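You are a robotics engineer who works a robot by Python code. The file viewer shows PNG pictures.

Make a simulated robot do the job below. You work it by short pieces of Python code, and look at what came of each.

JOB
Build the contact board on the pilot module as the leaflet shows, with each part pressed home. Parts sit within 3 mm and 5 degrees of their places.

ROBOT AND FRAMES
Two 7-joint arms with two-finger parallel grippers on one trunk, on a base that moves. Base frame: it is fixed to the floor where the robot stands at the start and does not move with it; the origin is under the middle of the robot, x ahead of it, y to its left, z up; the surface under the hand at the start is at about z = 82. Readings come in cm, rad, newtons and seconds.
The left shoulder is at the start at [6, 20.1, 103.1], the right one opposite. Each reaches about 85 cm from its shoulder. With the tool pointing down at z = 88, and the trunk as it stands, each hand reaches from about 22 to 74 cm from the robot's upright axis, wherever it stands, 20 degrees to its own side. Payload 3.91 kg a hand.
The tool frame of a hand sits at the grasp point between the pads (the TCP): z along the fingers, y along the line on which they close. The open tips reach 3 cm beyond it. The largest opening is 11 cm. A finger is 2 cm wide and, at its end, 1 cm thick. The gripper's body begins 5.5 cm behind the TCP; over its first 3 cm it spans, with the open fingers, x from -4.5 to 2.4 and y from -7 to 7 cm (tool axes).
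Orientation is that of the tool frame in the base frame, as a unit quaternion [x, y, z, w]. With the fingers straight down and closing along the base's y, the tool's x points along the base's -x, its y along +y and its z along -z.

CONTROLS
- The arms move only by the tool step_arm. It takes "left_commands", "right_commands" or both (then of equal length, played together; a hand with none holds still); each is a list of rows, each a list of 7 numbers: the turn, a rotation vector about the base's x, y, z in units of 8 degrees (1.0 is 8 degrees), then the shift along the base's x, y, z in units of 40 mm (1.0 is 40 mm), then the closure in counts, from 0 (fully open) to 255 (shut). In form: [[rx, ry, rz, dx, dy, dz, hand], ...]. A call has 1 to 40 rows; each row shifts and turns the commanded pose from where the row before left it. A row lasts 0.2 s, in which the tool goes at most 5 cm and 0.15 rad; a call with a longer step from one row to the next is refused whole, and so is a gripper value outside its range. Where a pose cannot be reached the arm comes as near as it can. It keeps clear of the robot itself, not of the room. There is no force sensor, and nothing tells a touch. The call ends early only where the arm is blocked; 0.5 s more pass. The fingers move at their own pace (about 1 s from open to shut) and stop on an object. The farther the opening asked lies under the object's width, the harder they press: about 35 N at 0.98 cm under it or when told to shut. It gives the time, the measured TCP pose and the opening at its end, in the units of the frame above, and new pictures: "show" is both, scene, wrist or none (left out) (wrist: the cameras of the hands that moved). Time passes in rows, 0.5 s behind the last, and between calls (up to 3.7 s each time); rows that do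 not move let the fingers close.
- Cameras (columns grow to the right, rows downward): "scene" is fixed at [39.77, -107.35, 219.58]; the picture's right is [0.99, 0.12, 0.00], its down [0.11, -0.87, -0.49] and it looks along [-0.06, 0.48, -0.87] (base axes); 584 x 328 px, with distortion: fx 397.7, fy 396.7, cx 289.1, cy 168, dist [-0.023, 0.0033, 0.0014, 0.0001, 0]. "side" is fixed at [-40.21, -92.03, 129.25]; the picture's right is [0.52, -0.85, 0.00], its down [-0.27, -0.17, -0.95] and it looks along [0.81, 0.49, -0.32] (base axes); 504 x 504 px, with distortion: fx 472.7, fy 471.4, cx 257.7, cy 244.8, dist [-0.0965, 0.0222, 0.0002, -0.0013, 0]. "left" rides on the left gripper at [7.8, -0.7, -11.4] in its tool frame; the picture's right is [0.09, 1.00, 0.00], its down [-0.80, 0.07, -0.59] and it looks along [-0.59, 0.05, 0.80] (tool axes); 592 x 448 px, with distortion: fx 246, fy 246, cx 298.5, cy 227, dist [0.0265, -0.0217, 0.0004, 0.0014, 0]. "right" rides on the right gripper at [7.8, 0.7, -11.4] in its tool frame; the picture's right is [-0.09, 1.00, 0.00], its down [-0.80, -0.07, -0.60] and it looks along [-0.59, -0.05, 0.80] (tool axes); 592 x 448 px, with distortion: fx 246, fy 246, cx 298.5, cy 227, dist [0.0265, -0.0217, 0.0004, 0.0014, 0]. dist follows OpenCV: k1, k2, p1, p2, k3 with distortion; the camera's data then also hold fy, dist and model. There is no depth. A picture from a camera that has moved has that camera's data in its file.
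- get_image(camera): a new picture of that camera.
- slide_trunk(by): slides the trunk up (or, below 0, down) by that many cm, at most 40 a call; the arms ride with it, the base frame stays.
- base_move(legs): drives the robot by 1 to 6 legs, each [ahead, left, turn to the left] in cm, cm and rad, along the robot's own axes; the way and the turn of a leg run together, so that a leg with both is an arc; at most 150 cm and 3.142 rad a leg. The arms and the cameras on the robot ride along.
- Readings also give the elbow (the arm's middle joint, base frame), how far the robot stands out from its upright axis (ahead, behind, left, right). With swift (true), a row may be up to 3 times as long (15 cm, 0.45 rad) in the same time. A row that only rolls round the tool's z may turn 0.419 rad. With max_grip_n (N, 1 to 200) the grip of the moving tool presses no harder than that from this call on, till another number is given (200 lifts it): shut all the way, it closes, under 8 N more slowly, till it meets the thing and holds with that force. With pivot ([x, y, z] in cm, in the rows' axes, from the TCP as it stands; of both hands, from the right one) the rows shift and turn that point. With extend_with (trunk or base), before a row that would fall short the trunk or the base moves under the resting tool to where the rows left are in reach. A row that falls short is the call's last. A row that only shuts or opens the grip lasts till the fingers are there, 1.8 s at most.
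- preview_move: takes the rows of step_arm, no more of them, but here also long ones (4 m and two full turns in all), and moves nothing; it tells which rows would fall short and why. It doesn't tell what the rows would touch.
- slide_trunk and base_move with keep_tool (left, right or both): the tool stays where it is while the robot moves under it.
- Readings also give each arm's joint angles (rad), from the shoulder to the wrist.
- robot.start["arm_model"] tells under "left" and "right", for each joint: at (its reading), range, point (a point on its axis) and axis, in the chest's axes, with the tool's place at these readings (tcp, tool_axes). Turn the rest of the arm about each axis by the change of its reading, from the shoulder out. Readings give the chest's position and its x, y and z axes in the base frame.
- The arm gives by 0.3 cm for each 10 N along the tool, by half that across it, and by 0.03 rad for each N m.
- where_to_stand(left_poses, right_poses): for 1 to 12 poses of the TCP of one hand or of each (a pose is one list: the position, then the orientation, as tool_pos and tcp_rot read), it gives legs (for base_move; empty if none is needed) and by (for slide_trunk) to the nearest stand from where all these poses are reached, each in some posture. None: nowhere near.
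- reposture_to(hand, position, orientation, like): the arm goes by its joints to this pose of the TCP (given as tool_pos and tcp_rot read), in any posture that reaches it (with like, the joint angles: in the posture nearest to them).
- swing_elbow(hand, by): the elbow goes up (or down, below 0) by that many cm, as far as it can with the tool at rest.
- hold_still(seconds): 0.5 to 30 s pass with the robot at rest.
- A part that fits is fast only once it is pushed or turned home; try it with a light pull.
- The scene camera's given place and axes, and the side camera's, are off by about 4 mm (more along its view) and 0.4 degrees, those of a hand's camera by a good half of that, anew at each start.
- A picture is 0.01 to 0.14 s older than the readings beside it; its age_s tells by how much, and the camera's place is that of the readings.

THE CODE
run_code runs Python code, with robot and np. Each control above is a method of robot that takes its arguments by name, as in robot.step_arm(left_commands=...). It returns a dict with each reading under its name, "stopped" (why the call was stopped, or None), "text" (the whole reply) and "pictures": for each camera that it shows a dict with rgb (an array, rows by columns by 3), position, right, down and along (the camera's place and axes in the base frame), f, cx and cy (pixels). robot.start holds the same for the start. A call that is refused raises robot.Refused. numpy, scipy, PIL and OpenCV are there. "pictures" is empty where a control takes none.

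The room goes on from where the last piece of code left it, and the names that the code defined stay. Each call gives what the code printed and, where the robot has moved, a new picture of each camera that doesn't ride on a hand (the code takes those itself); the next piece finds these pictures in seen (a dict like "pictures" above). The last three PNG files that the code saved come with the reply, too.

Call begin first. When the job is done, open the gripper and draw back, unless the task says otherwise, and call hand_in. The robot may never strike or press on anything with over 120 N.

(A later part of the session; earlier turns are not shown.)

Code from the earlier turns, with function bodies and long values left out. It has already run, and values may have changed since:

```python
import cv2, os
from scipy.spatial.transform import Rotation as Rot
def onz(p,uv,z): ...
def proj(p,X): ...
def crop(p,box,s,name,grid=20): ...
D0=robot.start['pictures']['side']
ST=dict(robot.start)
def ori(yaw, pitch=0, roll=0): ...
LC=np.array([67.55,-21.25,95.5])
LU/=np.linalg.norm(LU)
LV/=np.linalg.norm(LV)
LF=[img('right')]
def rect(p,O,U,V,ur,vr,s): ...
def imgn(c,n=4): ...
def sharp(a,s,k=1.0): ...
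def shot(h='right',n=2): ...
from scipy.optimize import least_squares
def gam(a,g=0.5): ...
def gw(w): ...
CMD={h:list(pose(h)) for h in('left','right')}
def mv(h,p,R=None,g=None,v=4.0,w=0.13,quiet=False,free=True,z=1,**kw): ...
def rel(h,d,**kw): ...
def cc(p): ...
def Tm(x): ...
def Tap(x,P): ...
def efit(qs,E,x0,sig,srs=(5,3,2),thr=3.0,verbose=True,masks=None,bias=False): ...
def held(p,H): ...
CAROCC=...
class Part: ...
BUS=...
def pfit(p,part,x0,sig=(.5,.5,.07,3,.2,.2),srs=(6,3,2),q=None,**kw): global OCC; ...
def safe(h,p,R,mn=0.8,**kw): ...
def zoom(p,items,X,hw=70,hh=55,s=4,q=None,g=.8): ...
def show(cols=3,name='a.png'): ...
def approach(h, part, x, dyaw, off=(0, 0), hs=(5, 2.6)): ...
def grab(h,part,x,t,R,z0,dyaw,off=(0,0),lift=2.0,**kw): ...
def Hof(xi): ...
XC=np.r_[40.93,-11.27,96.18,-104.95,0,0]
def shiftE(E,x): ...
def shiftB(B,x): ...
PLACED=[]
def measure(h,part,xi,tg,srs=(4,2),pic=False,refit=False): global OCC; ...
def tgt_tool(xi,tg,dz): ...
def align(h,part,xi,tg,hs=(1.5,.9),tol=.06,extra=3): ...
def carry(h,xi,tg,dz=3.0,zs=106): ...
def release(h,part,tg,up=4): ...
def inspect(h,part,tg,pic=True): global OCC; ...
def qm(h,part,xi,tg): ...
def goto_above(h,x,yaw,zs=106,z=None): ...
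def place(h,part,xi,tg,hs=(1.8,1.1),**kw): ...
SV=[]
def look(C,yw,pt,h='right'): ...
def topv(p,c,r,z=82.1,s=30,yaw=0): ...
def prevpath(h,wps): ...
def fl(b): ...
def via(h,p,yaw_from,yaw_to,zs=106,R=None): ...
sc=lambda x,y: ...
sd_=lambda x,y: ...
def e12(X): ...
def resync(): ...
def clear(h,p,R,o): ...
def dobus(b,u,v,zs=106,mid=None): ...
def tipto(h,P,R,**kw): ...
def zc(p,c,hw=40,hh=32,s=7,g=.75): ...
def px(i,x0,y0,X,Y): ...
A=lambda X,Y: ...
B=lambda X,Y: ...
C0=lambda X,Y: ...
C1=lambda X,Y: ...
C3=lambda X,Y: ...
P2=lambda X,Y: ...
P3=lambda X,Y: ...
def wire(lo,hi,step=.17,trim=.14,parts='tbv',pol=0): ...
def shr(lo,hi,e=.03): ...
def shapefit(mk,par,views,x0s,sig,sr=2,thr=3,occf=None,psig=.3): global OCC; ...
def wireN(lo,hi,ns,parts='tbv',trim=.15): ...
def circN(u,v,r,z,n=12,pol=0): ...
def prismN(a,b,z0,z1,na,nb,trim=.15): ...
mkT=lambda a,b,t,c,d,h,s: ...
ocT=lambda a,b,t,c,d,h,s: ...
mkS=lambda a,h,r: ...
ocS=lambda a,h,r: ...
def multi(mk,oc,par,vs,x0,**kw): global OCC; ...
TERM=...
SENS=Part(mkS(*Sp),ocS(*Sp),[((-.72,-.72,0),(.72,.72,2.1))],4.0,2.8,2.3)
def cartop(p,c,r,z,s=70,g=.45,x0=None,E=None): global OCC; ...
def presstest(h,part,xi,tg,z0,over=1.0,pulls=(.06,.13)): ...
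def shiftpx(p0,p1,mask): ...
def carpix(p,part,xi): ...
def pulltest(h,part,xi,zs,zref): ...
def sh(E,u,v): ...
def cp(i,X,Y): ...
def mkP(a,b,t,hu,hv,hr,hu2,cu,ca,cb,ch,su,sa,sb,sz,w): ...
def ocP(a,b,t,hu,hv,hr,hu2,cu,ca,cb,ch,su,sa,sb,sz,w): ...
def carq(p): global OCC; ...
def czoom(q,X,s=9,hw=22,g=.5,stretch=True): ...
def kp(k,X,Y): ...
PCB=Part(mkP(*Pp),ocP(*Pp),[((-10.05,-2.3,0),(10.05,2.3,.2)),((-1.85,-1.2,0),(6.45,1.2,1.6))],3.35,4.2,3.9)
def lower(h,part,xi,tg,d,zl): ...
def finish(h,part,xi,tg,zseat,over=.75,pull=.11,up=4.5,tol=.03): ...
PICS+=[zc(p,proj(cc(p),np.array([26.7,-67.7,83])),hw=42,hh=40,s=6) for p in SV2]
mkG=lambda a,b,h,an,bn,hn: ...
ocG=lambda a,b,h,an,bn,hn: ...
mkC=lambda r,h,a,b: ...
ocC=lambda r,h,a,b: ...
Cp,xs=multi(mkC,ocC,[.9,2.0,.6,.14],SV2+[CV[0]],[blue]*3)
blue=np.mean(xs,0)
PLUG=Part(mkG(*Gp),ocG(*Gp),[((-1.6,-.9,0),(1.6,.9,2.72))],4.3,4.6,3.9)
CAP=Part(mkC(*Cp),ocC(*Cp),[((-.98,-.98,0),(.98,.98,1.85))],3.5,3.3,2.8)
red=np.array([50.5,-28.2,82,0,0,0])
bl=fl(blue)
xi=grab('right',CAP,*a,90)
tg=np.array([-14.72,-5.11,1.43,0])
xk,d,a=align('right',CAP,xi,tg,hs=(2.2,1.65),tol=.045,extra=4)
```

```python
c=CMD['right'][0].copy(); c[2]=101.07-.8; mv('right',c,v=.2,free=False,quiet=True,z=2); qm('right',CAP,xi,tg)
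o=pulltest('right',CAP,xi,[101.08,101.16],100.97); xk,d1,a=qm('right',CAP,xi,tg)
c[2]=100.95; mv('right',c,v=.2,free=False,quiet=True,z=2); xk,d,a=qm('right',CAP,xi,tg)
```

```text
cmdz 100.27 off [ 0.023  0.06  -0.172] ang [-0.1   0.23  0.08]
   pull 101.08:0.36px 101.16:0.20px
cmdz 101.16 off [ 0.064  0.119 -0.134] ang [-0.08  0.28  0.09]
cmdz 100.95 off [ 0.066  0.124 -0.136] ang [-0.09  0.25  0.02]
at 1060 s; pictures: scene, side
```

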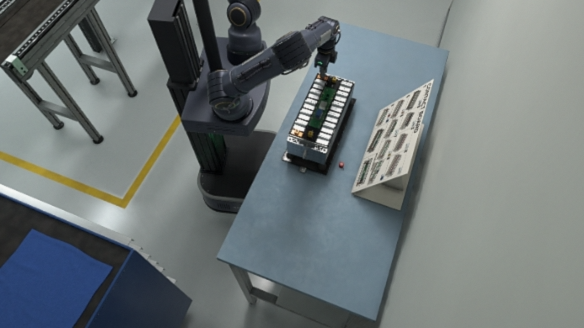

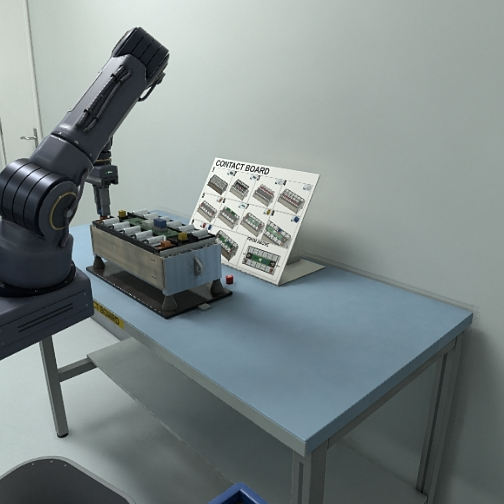

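```python
def flow(p0,p1,mask):
    f=lambda p: cv2.GaussianBlur(cv2.cvtColor(p['rgb'],cv2.COLOR_RGB2GRAY),(0,0),1)
    a,b=f(p0),f(p1); pts=cv2.goodFeaturesToTrack(a,60,.03,6,mask=mask)
    q,st,_=cv2.calcOpticalFlowPyrLK(a,b,pts,None,winSize=(13,13),maxLevel=1); k=st.ravel()==1
    return pts.reshape(-1,2)[k],q.reshape(-1,2)[k]
def handmove(p0,p1,part,xi,mask):
    # motion of the held part relative to the carrier between two pictures, from tracked corners
    a,b=flow(p0,p1,mask); q0=cc(p0); X=onz(q0,a,XC[2]+.3)
    P=held(p0,Hof(xi))[:3]
    def f(y):
        Y=Rot.from_rotvec(y[:3]).inv().apply(X-P-y[3:])+P; return np.r_[((proj(q0,Y)-b)/.1).ravel(),y[:3]/.003]
    y=least_squares(f,np.zeros(6),loss='soft_l1',x_scale=[.003]*3+[.05]*3).x
    return Tm(XC).inv().apply(y[3:]),np.degrees(y[:3])
def wiggle(h,part,xi,z0,moves):
    c=CMD[h][0].copy(); c[2]=z0-.1; mv(h,c,v=.2,free=False,quiet=True,z=1); p0=shot(h); m=carpix(p0,part,xi); out=[]
    for du,dv,dz in moves:
        t=c+Tm(XC).apply([du,dv,0]); t[2]=z0+dz; mv(h,t,v=.2,free=False,quiet=True,z=1); p=shot(h)
        dd,rr=handmove(p0,p,part,xi,m); out.append(dd); print('   load',du,dv,dz,'moved',dd,'rot',np.round(rr,2))
    return np.array(out)
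o=wiggle('right',CAP,xi,101.07,[(0,0,-.7),(0,0,-.1),(.07,0,-.02),(-.07,0,-.02),(0,-.07,-.02),(0,0,.05),(0,0,.11),(0,0,-.1)])
```

```text
load 0 0 -0.7 moved [-0.005  0.001 -0.001] rot [0.01 0.01 0.  ]
   load 0 0 -0.1 moved [-0.006  0.     0.002] rot [ 0.02  0.01 -0.  ]
   load 0.07 0 -0.02 moved [-0.002 -0.001  0.006] rot [ 0.02 -0.11 -0.01]
   load -0.07 0 -0.02 moved [-0.002 -0.     0.004] rot [ 0.02 -0.11 -0.02]
   load 0 -0.07 -0.02 moved [-0.004 -0.     0.004] rot [ 0.01 -0.07 -0.01]
   load 0 0 0.05 moved [-0.004 -0.001  0.006] rot [ 0.01 -0.07 -0.01]
   load 0 0 0.11 moved [-0.003 -0.     0.003] rot [-0.   -0.07 -0.01]
   load 0 0 -0.1 moved [-0.     0.001 -0.001] rot [-0.02 -0.03  0.  ]
at 1070 s; pictures: scene, side
```

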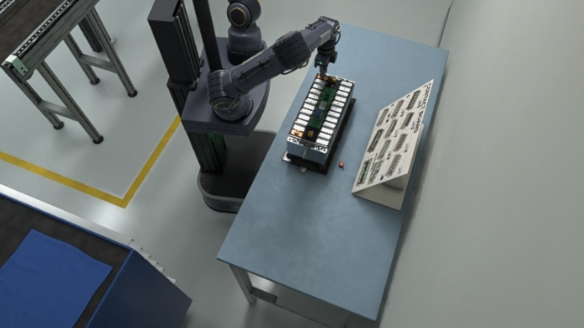

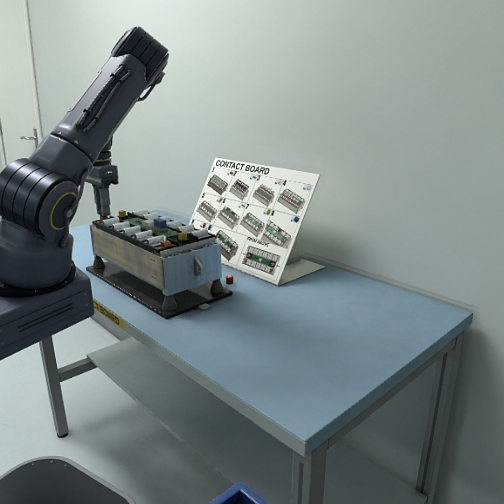

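```python
release('right',CAP,tg,up=4); inspect('right',CAP,tg); r1=PICS.pop(); PICS.clear()
r_,h_,a_,b_=Cp
bar=np.array(prismN(a_,b_,h_,h_,8,2,trim=.1)); bar=bar[abs(bar[:,0])>.25]
E=np.vstack([circN(0,0,r_-.04,h_-.04,28),circN(0,0,r_,0,28),bar,shiftE(bar,np.array([0,0,0,90]))])
CAPR=Part(E,ocC(*Cp),CAP.hull,3.5,3.3,2.8)
via('right',red,-15,165,zs=108)
safe('right',np.r_[red[:2]+[1,0],93],ori(165),quiet=True,g=gw(3.3),z=3)
p=shot(); red=pfit(p,CAPR,red,sig=(.5,.5,.07,8,.2,.2),srs=(8,5,2)); PICS+=[r1,zoom(p,[(CAPR.E,red,(255,255,0))],red[:3],hw=50,hh=45,s=5)]; show()
print([clear('right',np.r_[red[:2],z],ori(165),3.3) for z in(85.5,88,91)],ST['right_elbow'])
```

```text
placed off [-0.002  0.002  0.127] yaw 0.55 n 61 inl 0.80
fit [ 50.458 -28.124  82.006   2.655  -0.071  -0.034  -0.   ] n 67 med px 0.18 in 0.75
[(1.0, 3.0, 19.5), (1.0, 4.3, 19.5), (1.0, 5.8, 19.5)] [26.31, -45.3, 121.03]
at 1082 s; pictures: scene, side, a.png
```

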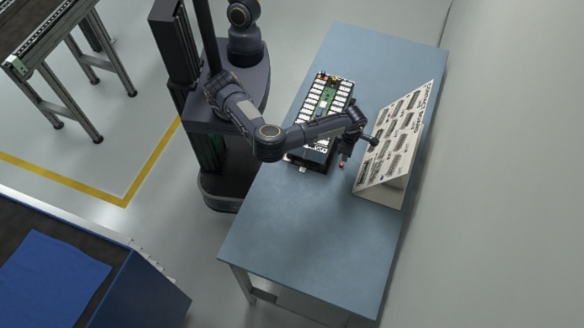

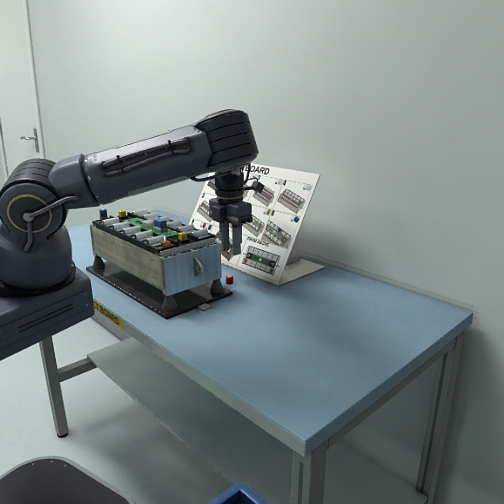

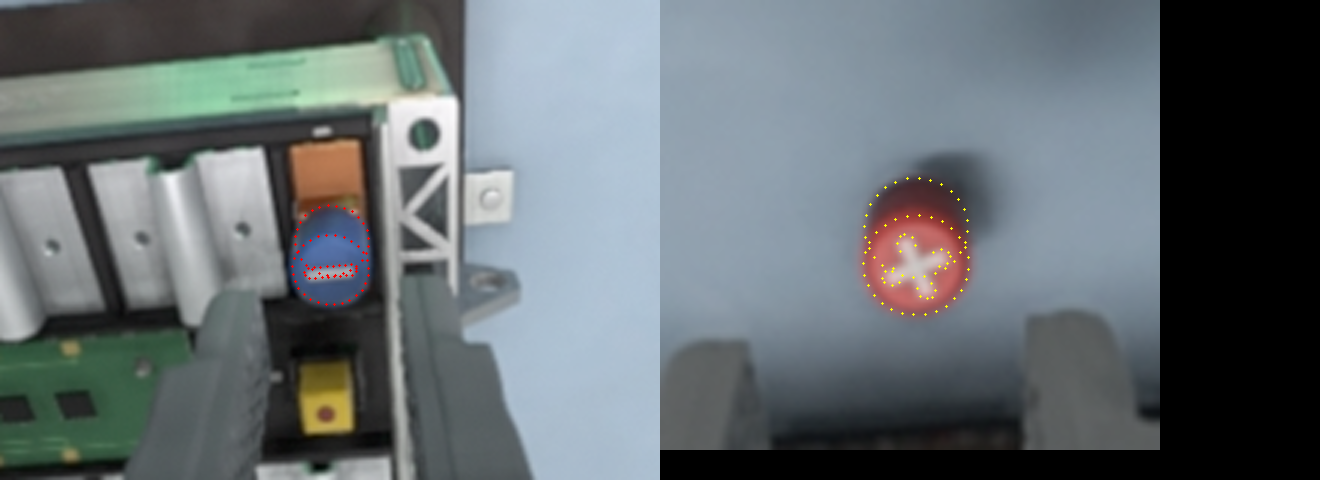

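```python
red[2]=82; red[4:]=0; red[3]+=90; dy=165-red[3]
_safe=safe
def safe(h,p,R,mn=.6,**kw): return _safe(h,p,R,mn=mn,**kw)
a=approach('right',CAPR,red,dy,hs=(4.5,2)); xi=grab('right',CAPR,*a,dy); print(ST['right_elbow'])
xi[1]=-.025; xi[4:]=0
via('right',Tap(XC,[14.7,-5.1,0]),165,-32,zs=108)
tg=np.array([14.72,-5.11,1.43,0]); carry('right',xi,tg,dz=3.0,zs=108)
xk,d,a=align('right',CAPR,xi,tg,hs=(2.2,1.65),tol=.045,extra=4); show()
```

```text
fit [ 50.421 -28.162  82.039  92.662   0.003   0.043   0.   ] n 65 med px 0.18 in 0.85
   tcp in part [0.005 0.027 8.069] dyaw 0.03
fit [ 50.428 -28.104  81.992  92.568   0.026   0.004  -0.   ] n 66 med px 0.27 in 0.77
   tcp in part [-0.028 -0.02   5.533] dyaw 0.13
   at [ 50.47 -28.16  85.51] cmd [ 50.445 -28.101  85.5  ]
   grip 1.75
   open 1.75
fit [  0.054  -0.028  -3.523 -72.37   -0.025  -0.046  -0.   ] n 38 med px 0.16 in 0.84
[26.44, -45.72, 117.92]
   in hand [  0.014  -0.023  -3.537 -72.392  -0.082   0.037] n 41 inl 0.76
   off [-0.037 -0.161  3.037] ang [-0.1  -0.26  0.21] | carrier [ 0.085  0.109 -0.001  0.168] n 693 med 0.21 inl 0.87 cmdz 104.13 z 104.14
   off [0.047 0.066 2.195] ang [-0.07 -0.26  0.18] | carrier [-0.006  0.074 -0.005  0.124] n 653 med 0.21 inl 0.86 cmdz 103.29 z 103.41
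   off [0.042 0.03  1.659] ang [-0.08 -0.26  0.17] | carrier [0.096 0.14  0.016 0.157] n 614 med 0.22 inl 0.84 cmdz 102.75 z 102.92
at 1101 s; pictures: scene, side, a.png
```

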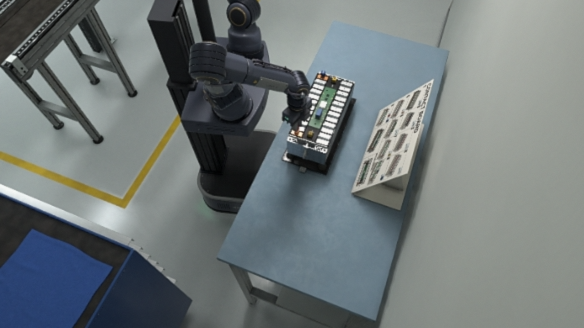

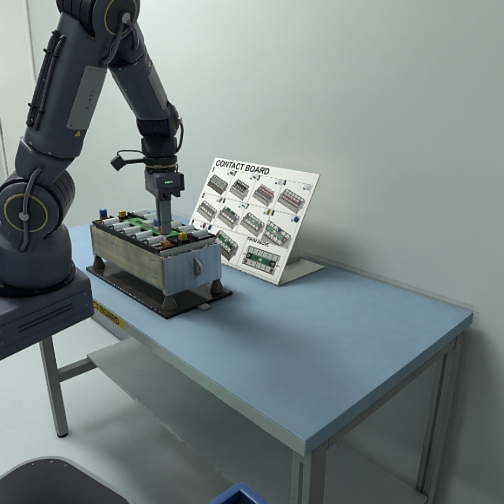

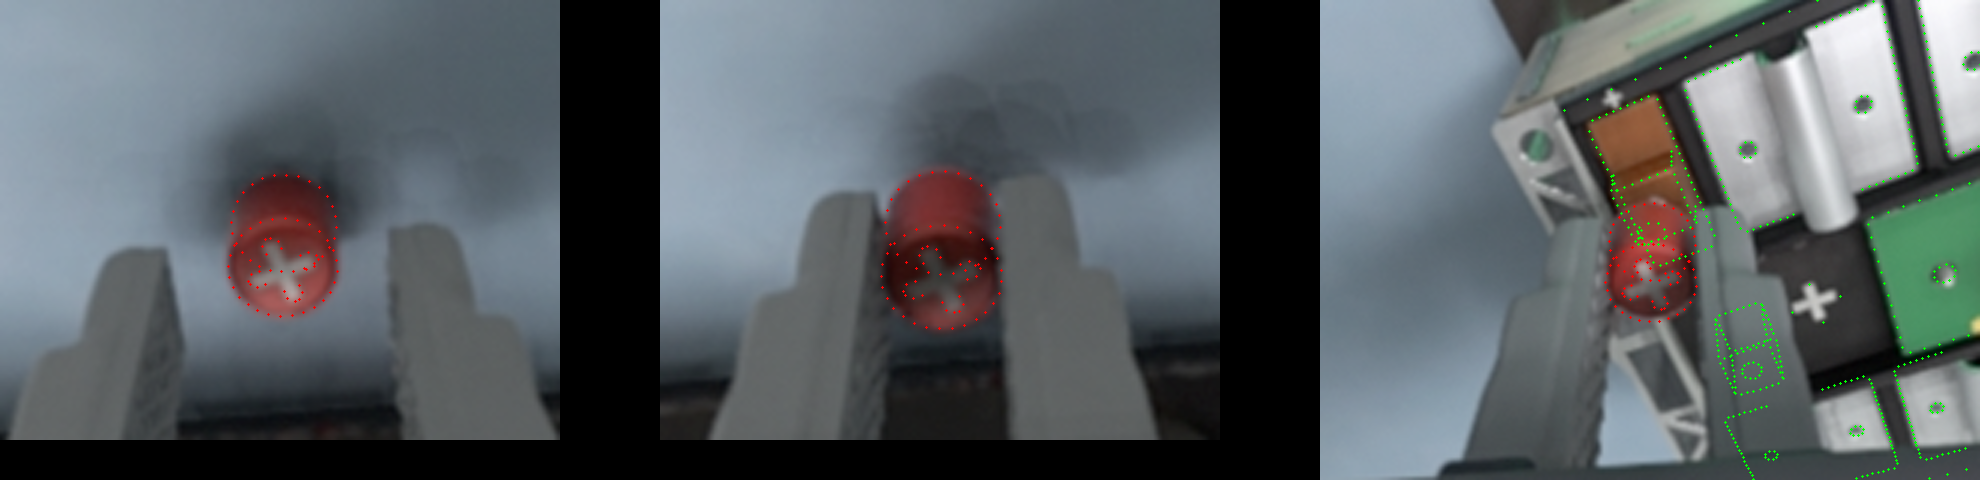

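```python
zl=(1.35,1.15,.95,.7,.45,.2,-.05,-.35)
zs,o=lower('right',CAPR,xi,tg,d,zl)
if len(o)==len(zl) and o[-1][2]<.05:
    zf=np.mean([zs+z-q[2] for z,q in zip(zl[:6],o[:6])]); z0=zf+o[-1][2]; print('z0',z0)
    c=CMD['right'][0].copy(); c[2]=z0-.8; mv('right',c,v=.2,free=False,quiet=True,z=3); qm('right',CAPR,xi,tg)
    w=wiggle('right',CAPR,xi,z0,[(.07,0,-.02),(-.07,0,-.02),(0,-.07,-.02),(0,0,.05),(0,0,.11),(0,0,-.1)])
```

```text
seat cmd 101.09
cmdz 102.44 off [0.09  0.101 1.375] ang [-0.07 -0.25  0.17]
cmdz 102.24 off [0.087 0.058 1.241] ang [-0.08 -0.26  0.16]
cmdz 102.04 off [0.043 0.081 0.95 ] ang [-0.09 -0.25  0.16]
cmdz 101.79 off [0.039 0.034 0.694] ang [-0.08 -0.23  0.15]
cmdz 101.54 off [0.091 0.034 0.463] ang [-0.08 -0.23  0.13]
cmdz 101.29 off [0.042 0.06  0.165] ang [-0.07 -0.22  0.13]
cmdz 101.04 off [0.016 0.051 0.022] ang [-0.04 -0.25  0.11]
cmdz 100.74 off [0.017 0.056 0.014] ang [-0.02 -0.1   0.15]
z0 101.08814972183012
cmdz 100.29 off [0.019 0.057 0.009] ang [-0.03 -0.27  0.25]
   load 0.07 0 -0.02 moved [ 0.001 -0.002 -0.002] rot [ 0.16 -0.07  0.01]
   load -0.07 0 -0.02 moved [ 0.002 -0.002 -0.003] rot [ 0.11 -0.08  0.02]
   load 0 -0.07 -0.02 moved [ 0.002 -0.001 -0.003] rot [ 0.08 -0.16  0.01]
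   load 0 0 0.05 moved [ 0.003 -0.005  0.006] rot [ 0.14 -0.05 -0.01]
   load 0 0 0.11 moved [ 0.003 -0.002  0.001] rot [ 0.11 -0.05 -0.  ]
   load 0 0 -0.1 moved [ 0.003 -0.003  0.002] rot [ 0.14 -0.04 -0.02]
at 1121 s; pictures: scene, side
```

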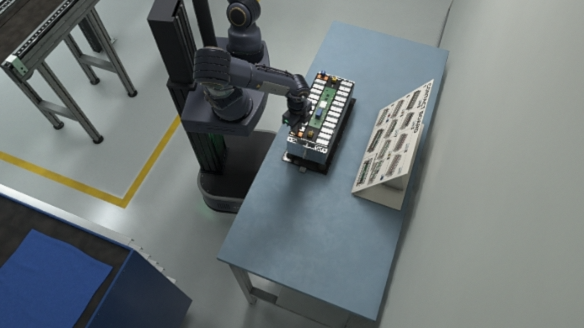

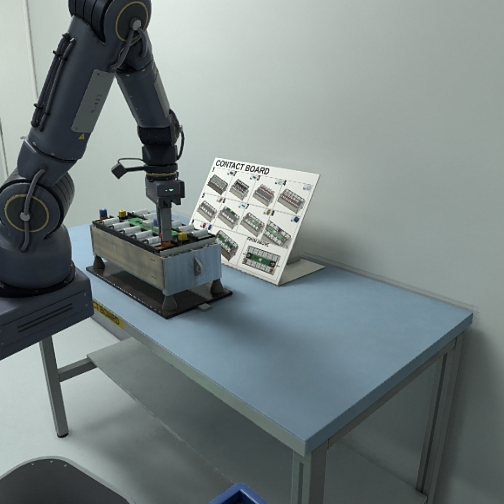

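```python
release('right',CAPR,tg,up=5); rel('right',[0,0,3],g=0,quiet=True)
SV.clear()
for C,yw,pt in[([37,-22,119],-15,-12),([39.5,-11,121],-15,-12),([42,0,119],-15,-12),([30,-18,118],-15,10),([35,2,118],-15,10),([43,0,119],-105,0),([40,-14,119],-105,0)]: look(C,yw,pt)
safe('right',[38,-30,110],ori(-15),quiet=True); look([34,-33,116],75,8)
FQ=[carq(p) for p in SV]
from scipy.ndimage import gaussian_filter
def parts_occ(skip):
    occ=list(CAROCC)
    for j,(part,x) in enumerate(PLACED):
        if j!=skip: occ+=shiftB(part.occ,x)
    return occ
nm={id(BUS):'busbar',id(TERM):'terminal',id(PCB):'pcb',id(SENS):'sensor',id(PLUG):'plug',id(CAP):'blue cap',id(CAPR):'red cap'}
for j,(part,x) in enumerate(PLACED):
    OCC=list(part.occ)+shiftB(parts_occ(j),np.r_[-x[:3],0])
    if part is SENS: OCC.append(((-1.05,-1.05,-.1),(1.05,1.05,.7)))
    y=efit(FQ,part.E,np.r_[x,0,0],[.3,.3,.3,3,2,2],srs=(3,2),verbose=False)
    print('%-9s'%nm[id(part)],x[:2],'off mm',np.round(10*(y[:3]-x[:3]),1),'yaw/tilt',np.round(y[3:],1),'n',efit.n,'inl %.2f'%efit.inl)
a=rect(FQ[1],np.array([0,0,.6]),np.array([1.,0,0]),np.array([0,1.,0]),(-21,21),(-9.5,9.5),34)
b=rect(LF[1],LC+LU*13.14+LV*-10.49,LU,LV,(-7.14,7.14),(-3.23,3.23),100)
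PICS[:]=[gam(a,.8),sharp(b,6)]; show(1)
```

```text
fit [  40.956  -11.169   96.186 -104.862   -0.125    0.16     0.088] n 1122 med px 0.27 in 0.84
fit [  40.95   -11.321   96.152 -104.844   -0.046   -0.054    0.12 ] n 1445 med px 0.27 in 0.86
fit [  40.978  -11.302   96.126 -104.819    0.062   -0.255    0.153] n 1188 med px 0.25 in 0.84
fit [  41.     -11.257   96.233 -104.855   -0.228    0.01     0.141] n 1082 med px 0.26 in 0.85
fit [  40.916  -11.237   96.245 -105.036   -0.24    -0.268    0.183] n 1173 med px 0.29 in 0.83
fit [  40.945  -11.255   96.2   -104.879   -0.106   -0.155    0.12 ] n 816 med px 0.20 in 0.90
fit [  40.923  -11.186   96.243 -104.848   -0.136   -0.11     0.024] n 769 med px 0.26 in 0.81
fit [  41.001  -11.108   96.243 -104.92    -0.023    0.147    0.156] n 637 med px 0.24 in 0.81
busbar    [13.5   5.11] off mm [ 0.2 -0.2  0.2] yaw/tilt [ 0.3  0.8 -0.5] n 328 inl 0.94
busbar    [8.1  5.11] off mm [-0.  -0.2  0.3] yaw/tilt [ 0.2  0.6 -0.1] n 398 inl 0.95
busbar    [-13.5    5.11] off mm [-0.1 -0.2  0.2] yaw/tilt [-0.2  1.   0.6] n 256 inl 0.96
busbar    [-8.1   5.11] off mm [ 0.1 -0.3  0.4] yaw/tilt [ 0.7  0.5 -0.2] n 345 inl 0.97
busbar    [-2.7   5.11] off mm [-0.1 -0.4  0.4] yaw/tilt [-0.3  0.5 -0.6] n 307 inl 0.96
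busbar    [2.7  5.11] off mm [ 0.  -0.3  0.3] yaw/tilt [ 1.   0.4 -0.2] n 328 inl 0.97
busbar    [-10.8   -5.11] off mm [-0.1  0.3  0. ] yaw/tilt [ 0.6 -0.9 -0.2] n 361 inl 0.98
busbar    [-5.4  -5.11] off mm [-0.   0.3  0.1] yaw/tilt [-0.5 -0.4 -0.1] n 426 inl 0.99
busbar    [ 0.   -5.11] off mm [-0.   0.2  0.1] yaw/tilt [ 0.1 -0.3 -0.3] n 516 inl 0.98
busbar    [ 5.4  -5.11] off mm [-0.   0.3  0.1] yaw/tilt [ 1.1 -0.2  0. ] n 513 inl 0.98
busbar    [10.8  -5.11] off mm [0.  0.3 0. ] yaw/tilt [-0.6 -0.7 -0.4] n 431 inl 0.97
terminal  [14.73 -5.11] off mm [-0.2  0.3 -0.3] yaw/tilt [-0.6 -0.5 -1.3] n 254 inl 0.80
terminal  [-14.73  -5.11] off mm [-0.2  0.2 -1.2] yaw/tilt [-0.1 -0.5 -0.3] n 185 inl 0.81
pcb       [0. 0.] off mm [ 0.1 -0.1  0.4] yaw/tilt [-0.   0.6 -0. ] n 1414 inl 0.85
sensor    [-14.06   0.  ] off mm [-1.4  0.2  0.5] yaw/tilt [-0.1  0.9  3.7] n 176 inl 0.87
sensor    [14.05  0.  ] off mm [0.9 0.3 0.1] yaw/tilt [ 0.6  0.9 -2.2] n 372 inl 0.83
plug      [4.78 0.02] off mm [0.9 0.3 0.9] yaw/tilt [-1.7  1.  -1.8] n 472 inl 0.63
blue cap  [-14.72  -5.11] off mm [0.4 0.3 0.2] yaw/tilt [ 0.6  0.4 -4.1] n 170 inl 0.69
red cap   [14.72 -5.11] off mm [0.1 0.2 0.4] yaw/tilt [-0.   0.1 -0.5] n 312 inl 0.73
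at 1147 s; pictures: scene, side, a.png
```

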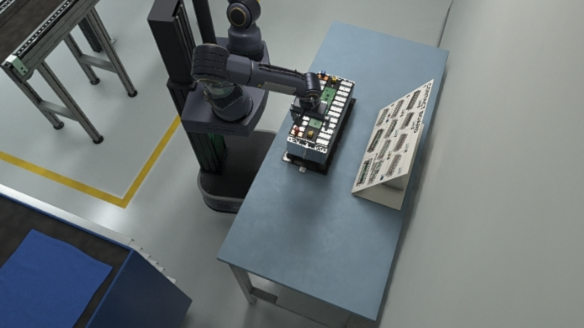

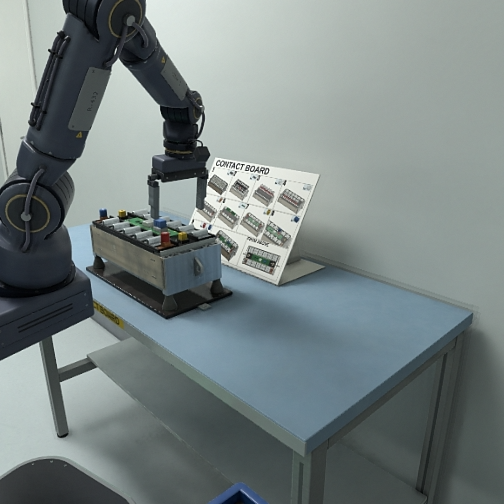

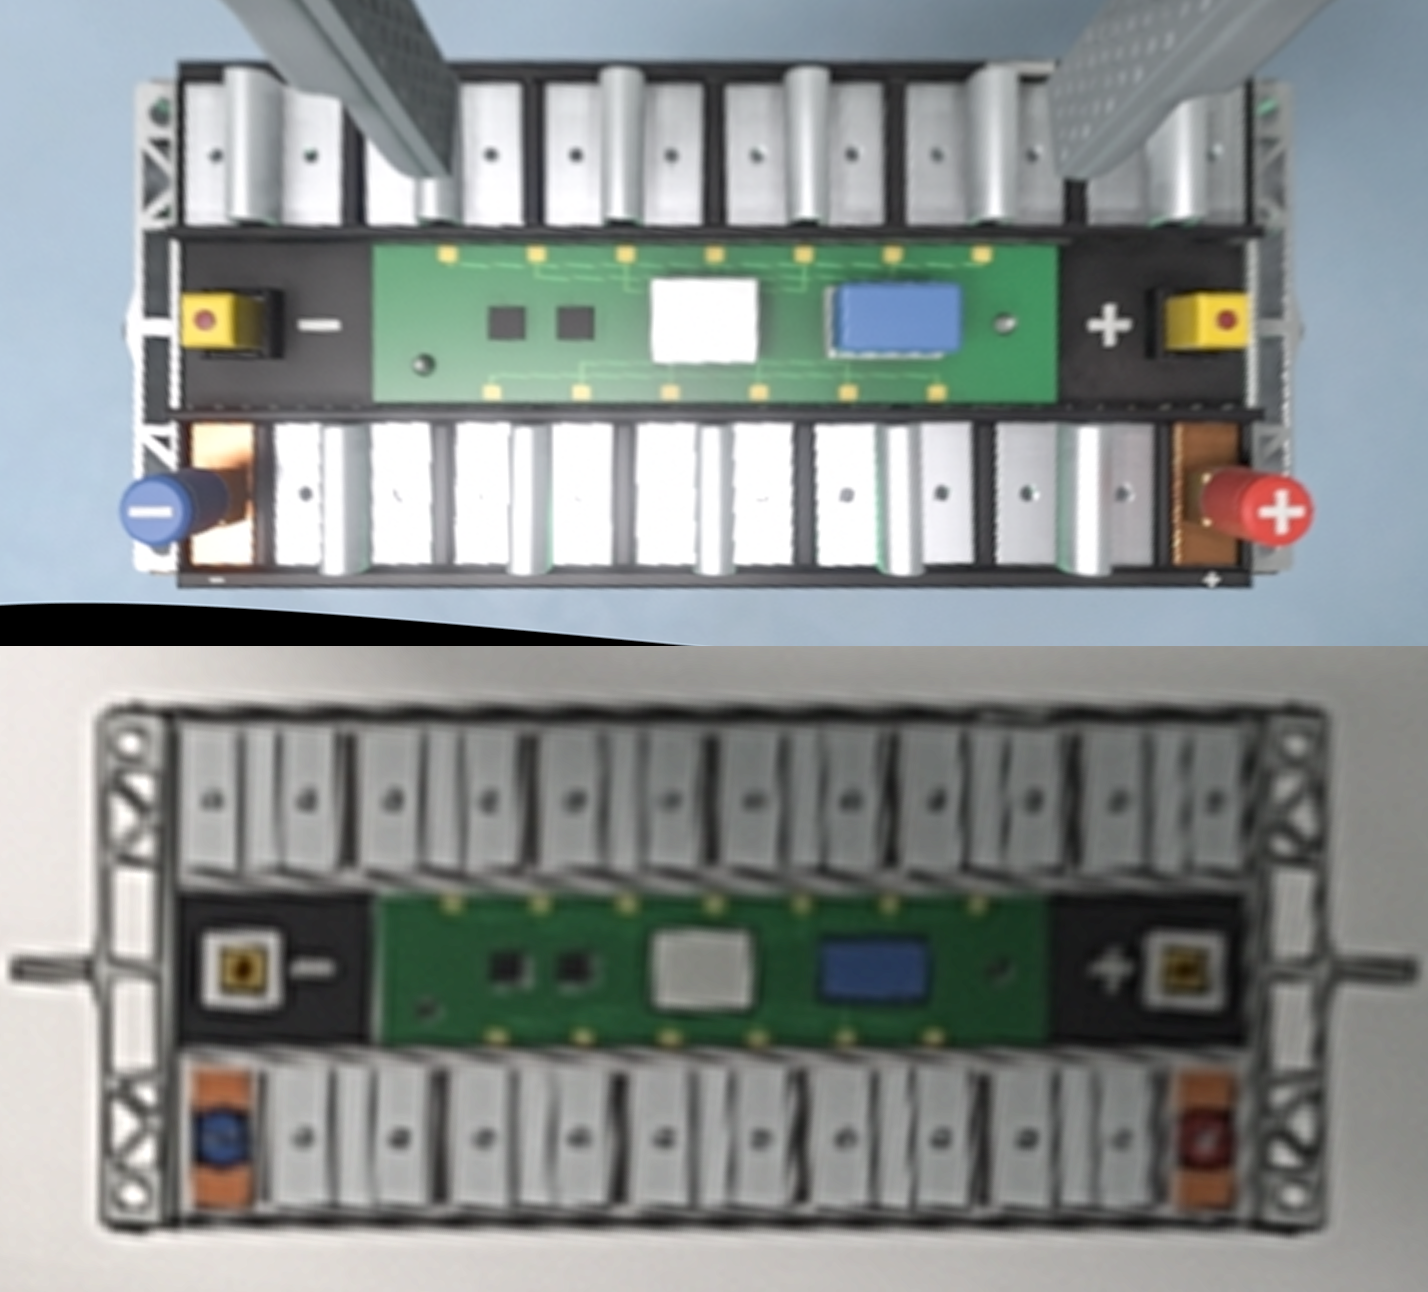

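```python
n0=len(SV)
safe('right',[38,-20,110],ori(-15),quiet=True); safe('right',[43,5,110],ori(-60),quiet=True)
look([46,14,117],-105,8); look([43,11,118],-75,3)
safe('right',[38,-20,110],ori(-15),quiet=True); safe('right',[37,-30,110],ori(60),quiet=True); look([34,-38,117],75,8)
FQ+=[carq(p) for p in SV[n0:]]
for j,(part,x) in enumerate(PLACED):
    if part is BUS: continue
    OCC=list(part.occ)+shiftB(parts_occ(j),np.r_[-x[:3],0])
    if part is SENS: OCC.append(((-1.05,-1.05,-.1),(1.05,1.05,.7)))
    y=efit(FQ,part.E,np.r_[x,0,0],[.3,.3,.3,3,2,2],srs=(3,2),verbose=False)
    print('%-9s'%nm[id(part)],x[:2],'off mm',np.round(10*(y[:3]-x[:3]),1),'yaw/tilt',np.round(y[3:],1),'n',efit.n)
safe('right',[34,-38,116],ori(30),quiet=True); mv('right',[30,-46,122],ori(0),g=0)
print(ST['left_tool_pos'],ST['left_opening'],ST['right_opening'])
d=imgn('side',4); crop(d,(70,140,340,330),5,'a.png',0)
g=lambda p,b: cv2.cvtColor(p['rgb'],cv2.COLOR_RGB2GRAY)[b[1]:b[3],b[0]:b[2]].astype('f4')
print('leaflet shift px',cv2.phaseCorrelate(g(D0,(245,180,310,280)),g(d,(245,180,310,280)))[0],'module shift px',cv2.phaseCorrelate(g(D0,(110,262,222,315)),g(d,(110,262,222,315)))[0])
```

```text
fit [  40.931  -11.377   96.085 -104.855   -0.038    0.046    0.223] n 468 med px 0.27 in 0.87
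fit [  40.881  -11.345   96.094 -104.951   -0.126   -0.146    0.203] n 539 med px 0.25 in 0.91
fit [  40.968  -11.149   96.141 -104.939    0.045    0.164    0.004] n 439 med px 0.22 in 0.83
terminal  [14.73 -5.11] off mm [-0.2  0.3 -0.2] yaw/tilt [-0.5 -0.3 -2.1] n 298
terminal  [-14.73  -5.11] off mm [ 0.1  0.3 -0.3] yaw/tilt [-0.2 -0.6 -0.5] n 313
pcb       [0. 0.] off mm [ 0.1 -0.1  0.4] yaw/tilt [-0.   0.5  0. ] n 1597
sensor    [-14.06   0.  ] off mm [-1.1 -0.   0.5] yaw/tilt [-0.6  0.3  2.7] n 286
sensor    [14.05  0.  ] off mm [0.8 0.2 0.1] yaw/tilt [ 0.6  0.8 -1.9] n 427
plug      [4.78 0.02] off mm [0.9 0.3 0.9] yaw/tilt [-1.6  1.  -1.7] n 483
blue cap  [-14.72  -5.11] off mm [0.1 0.3 0.5] yaw/tilt [ 0.7  0.6 -0.7] n 289
red cap   [14.72 -5.11] off mm [0.3 0.4 0.6] yaw/tilt [ 0.   0.8 -1.5] n 382
right at [ 29.88 -46.07 121.97] err [-0.12 -0.07 -0.03] rot err [ 0.11 -0.11 -0.23] open 10.97
[24.14, 46.75, 126.96] 11.0 10.97
leaflet shift px (-0.017900133273244023, 0.010643261742046661) module shift px (0.040955294735567804, -0.011359068073044654)
at 1167 s; pictures: scene, side, a.png
```

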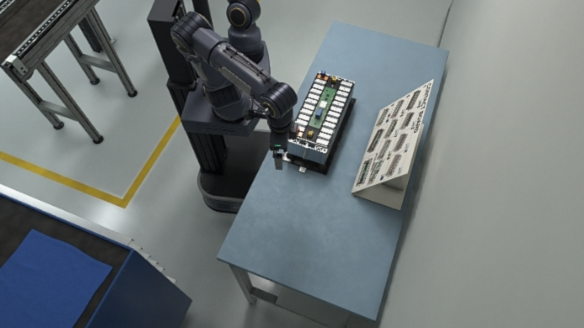

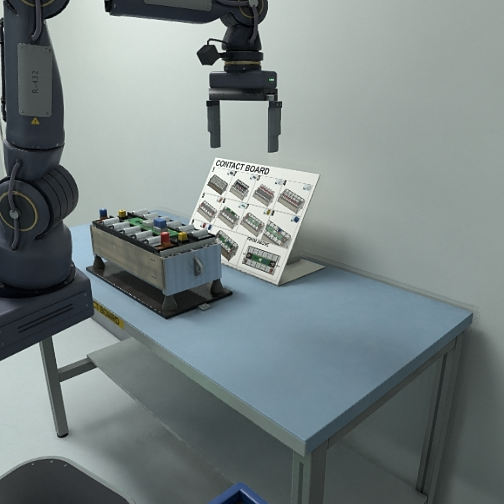

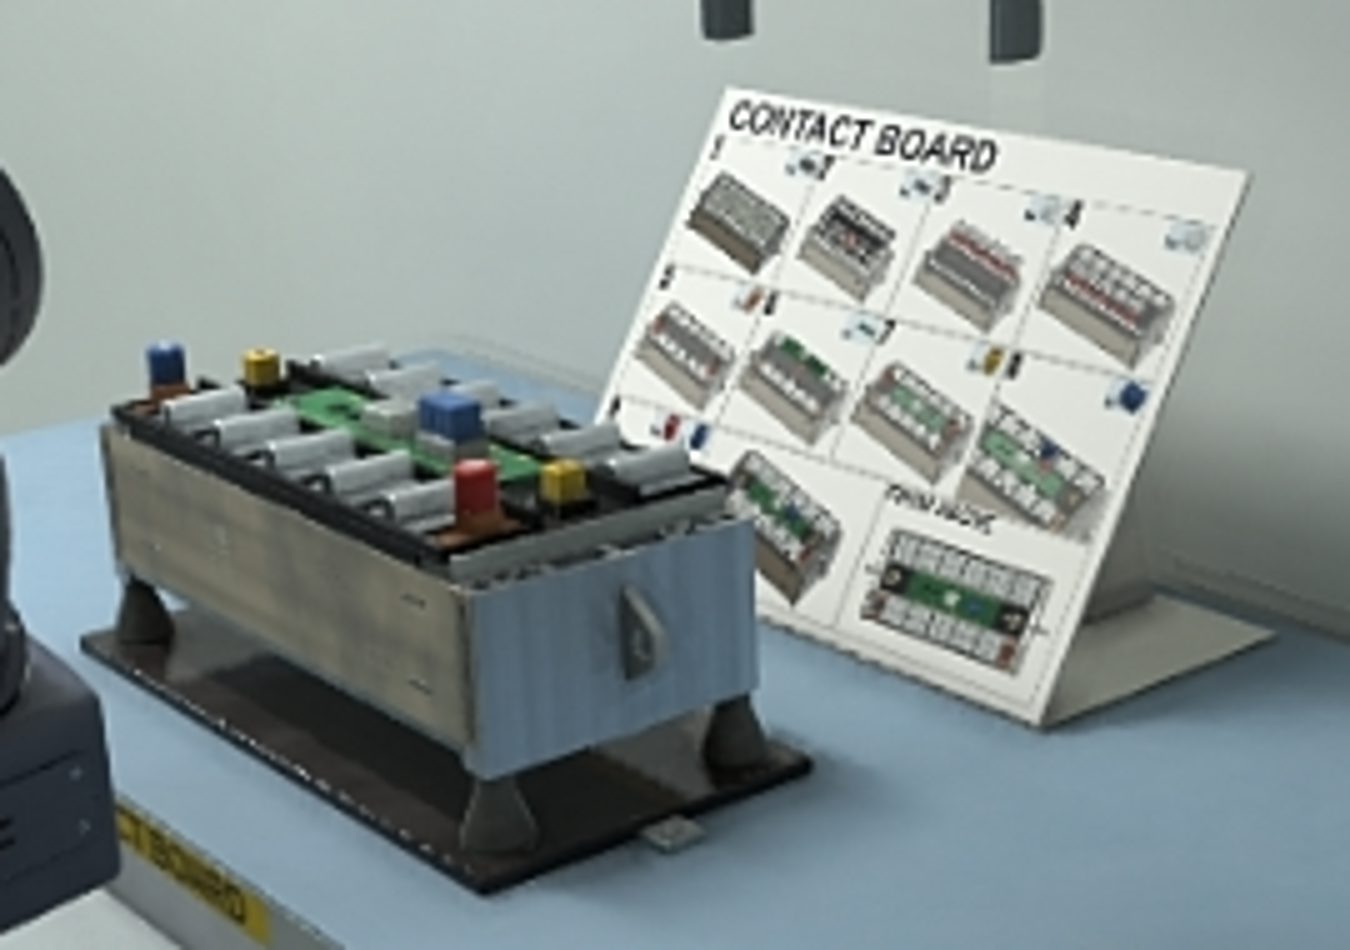

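Request:
hand_in()

```text
Handed in.
```

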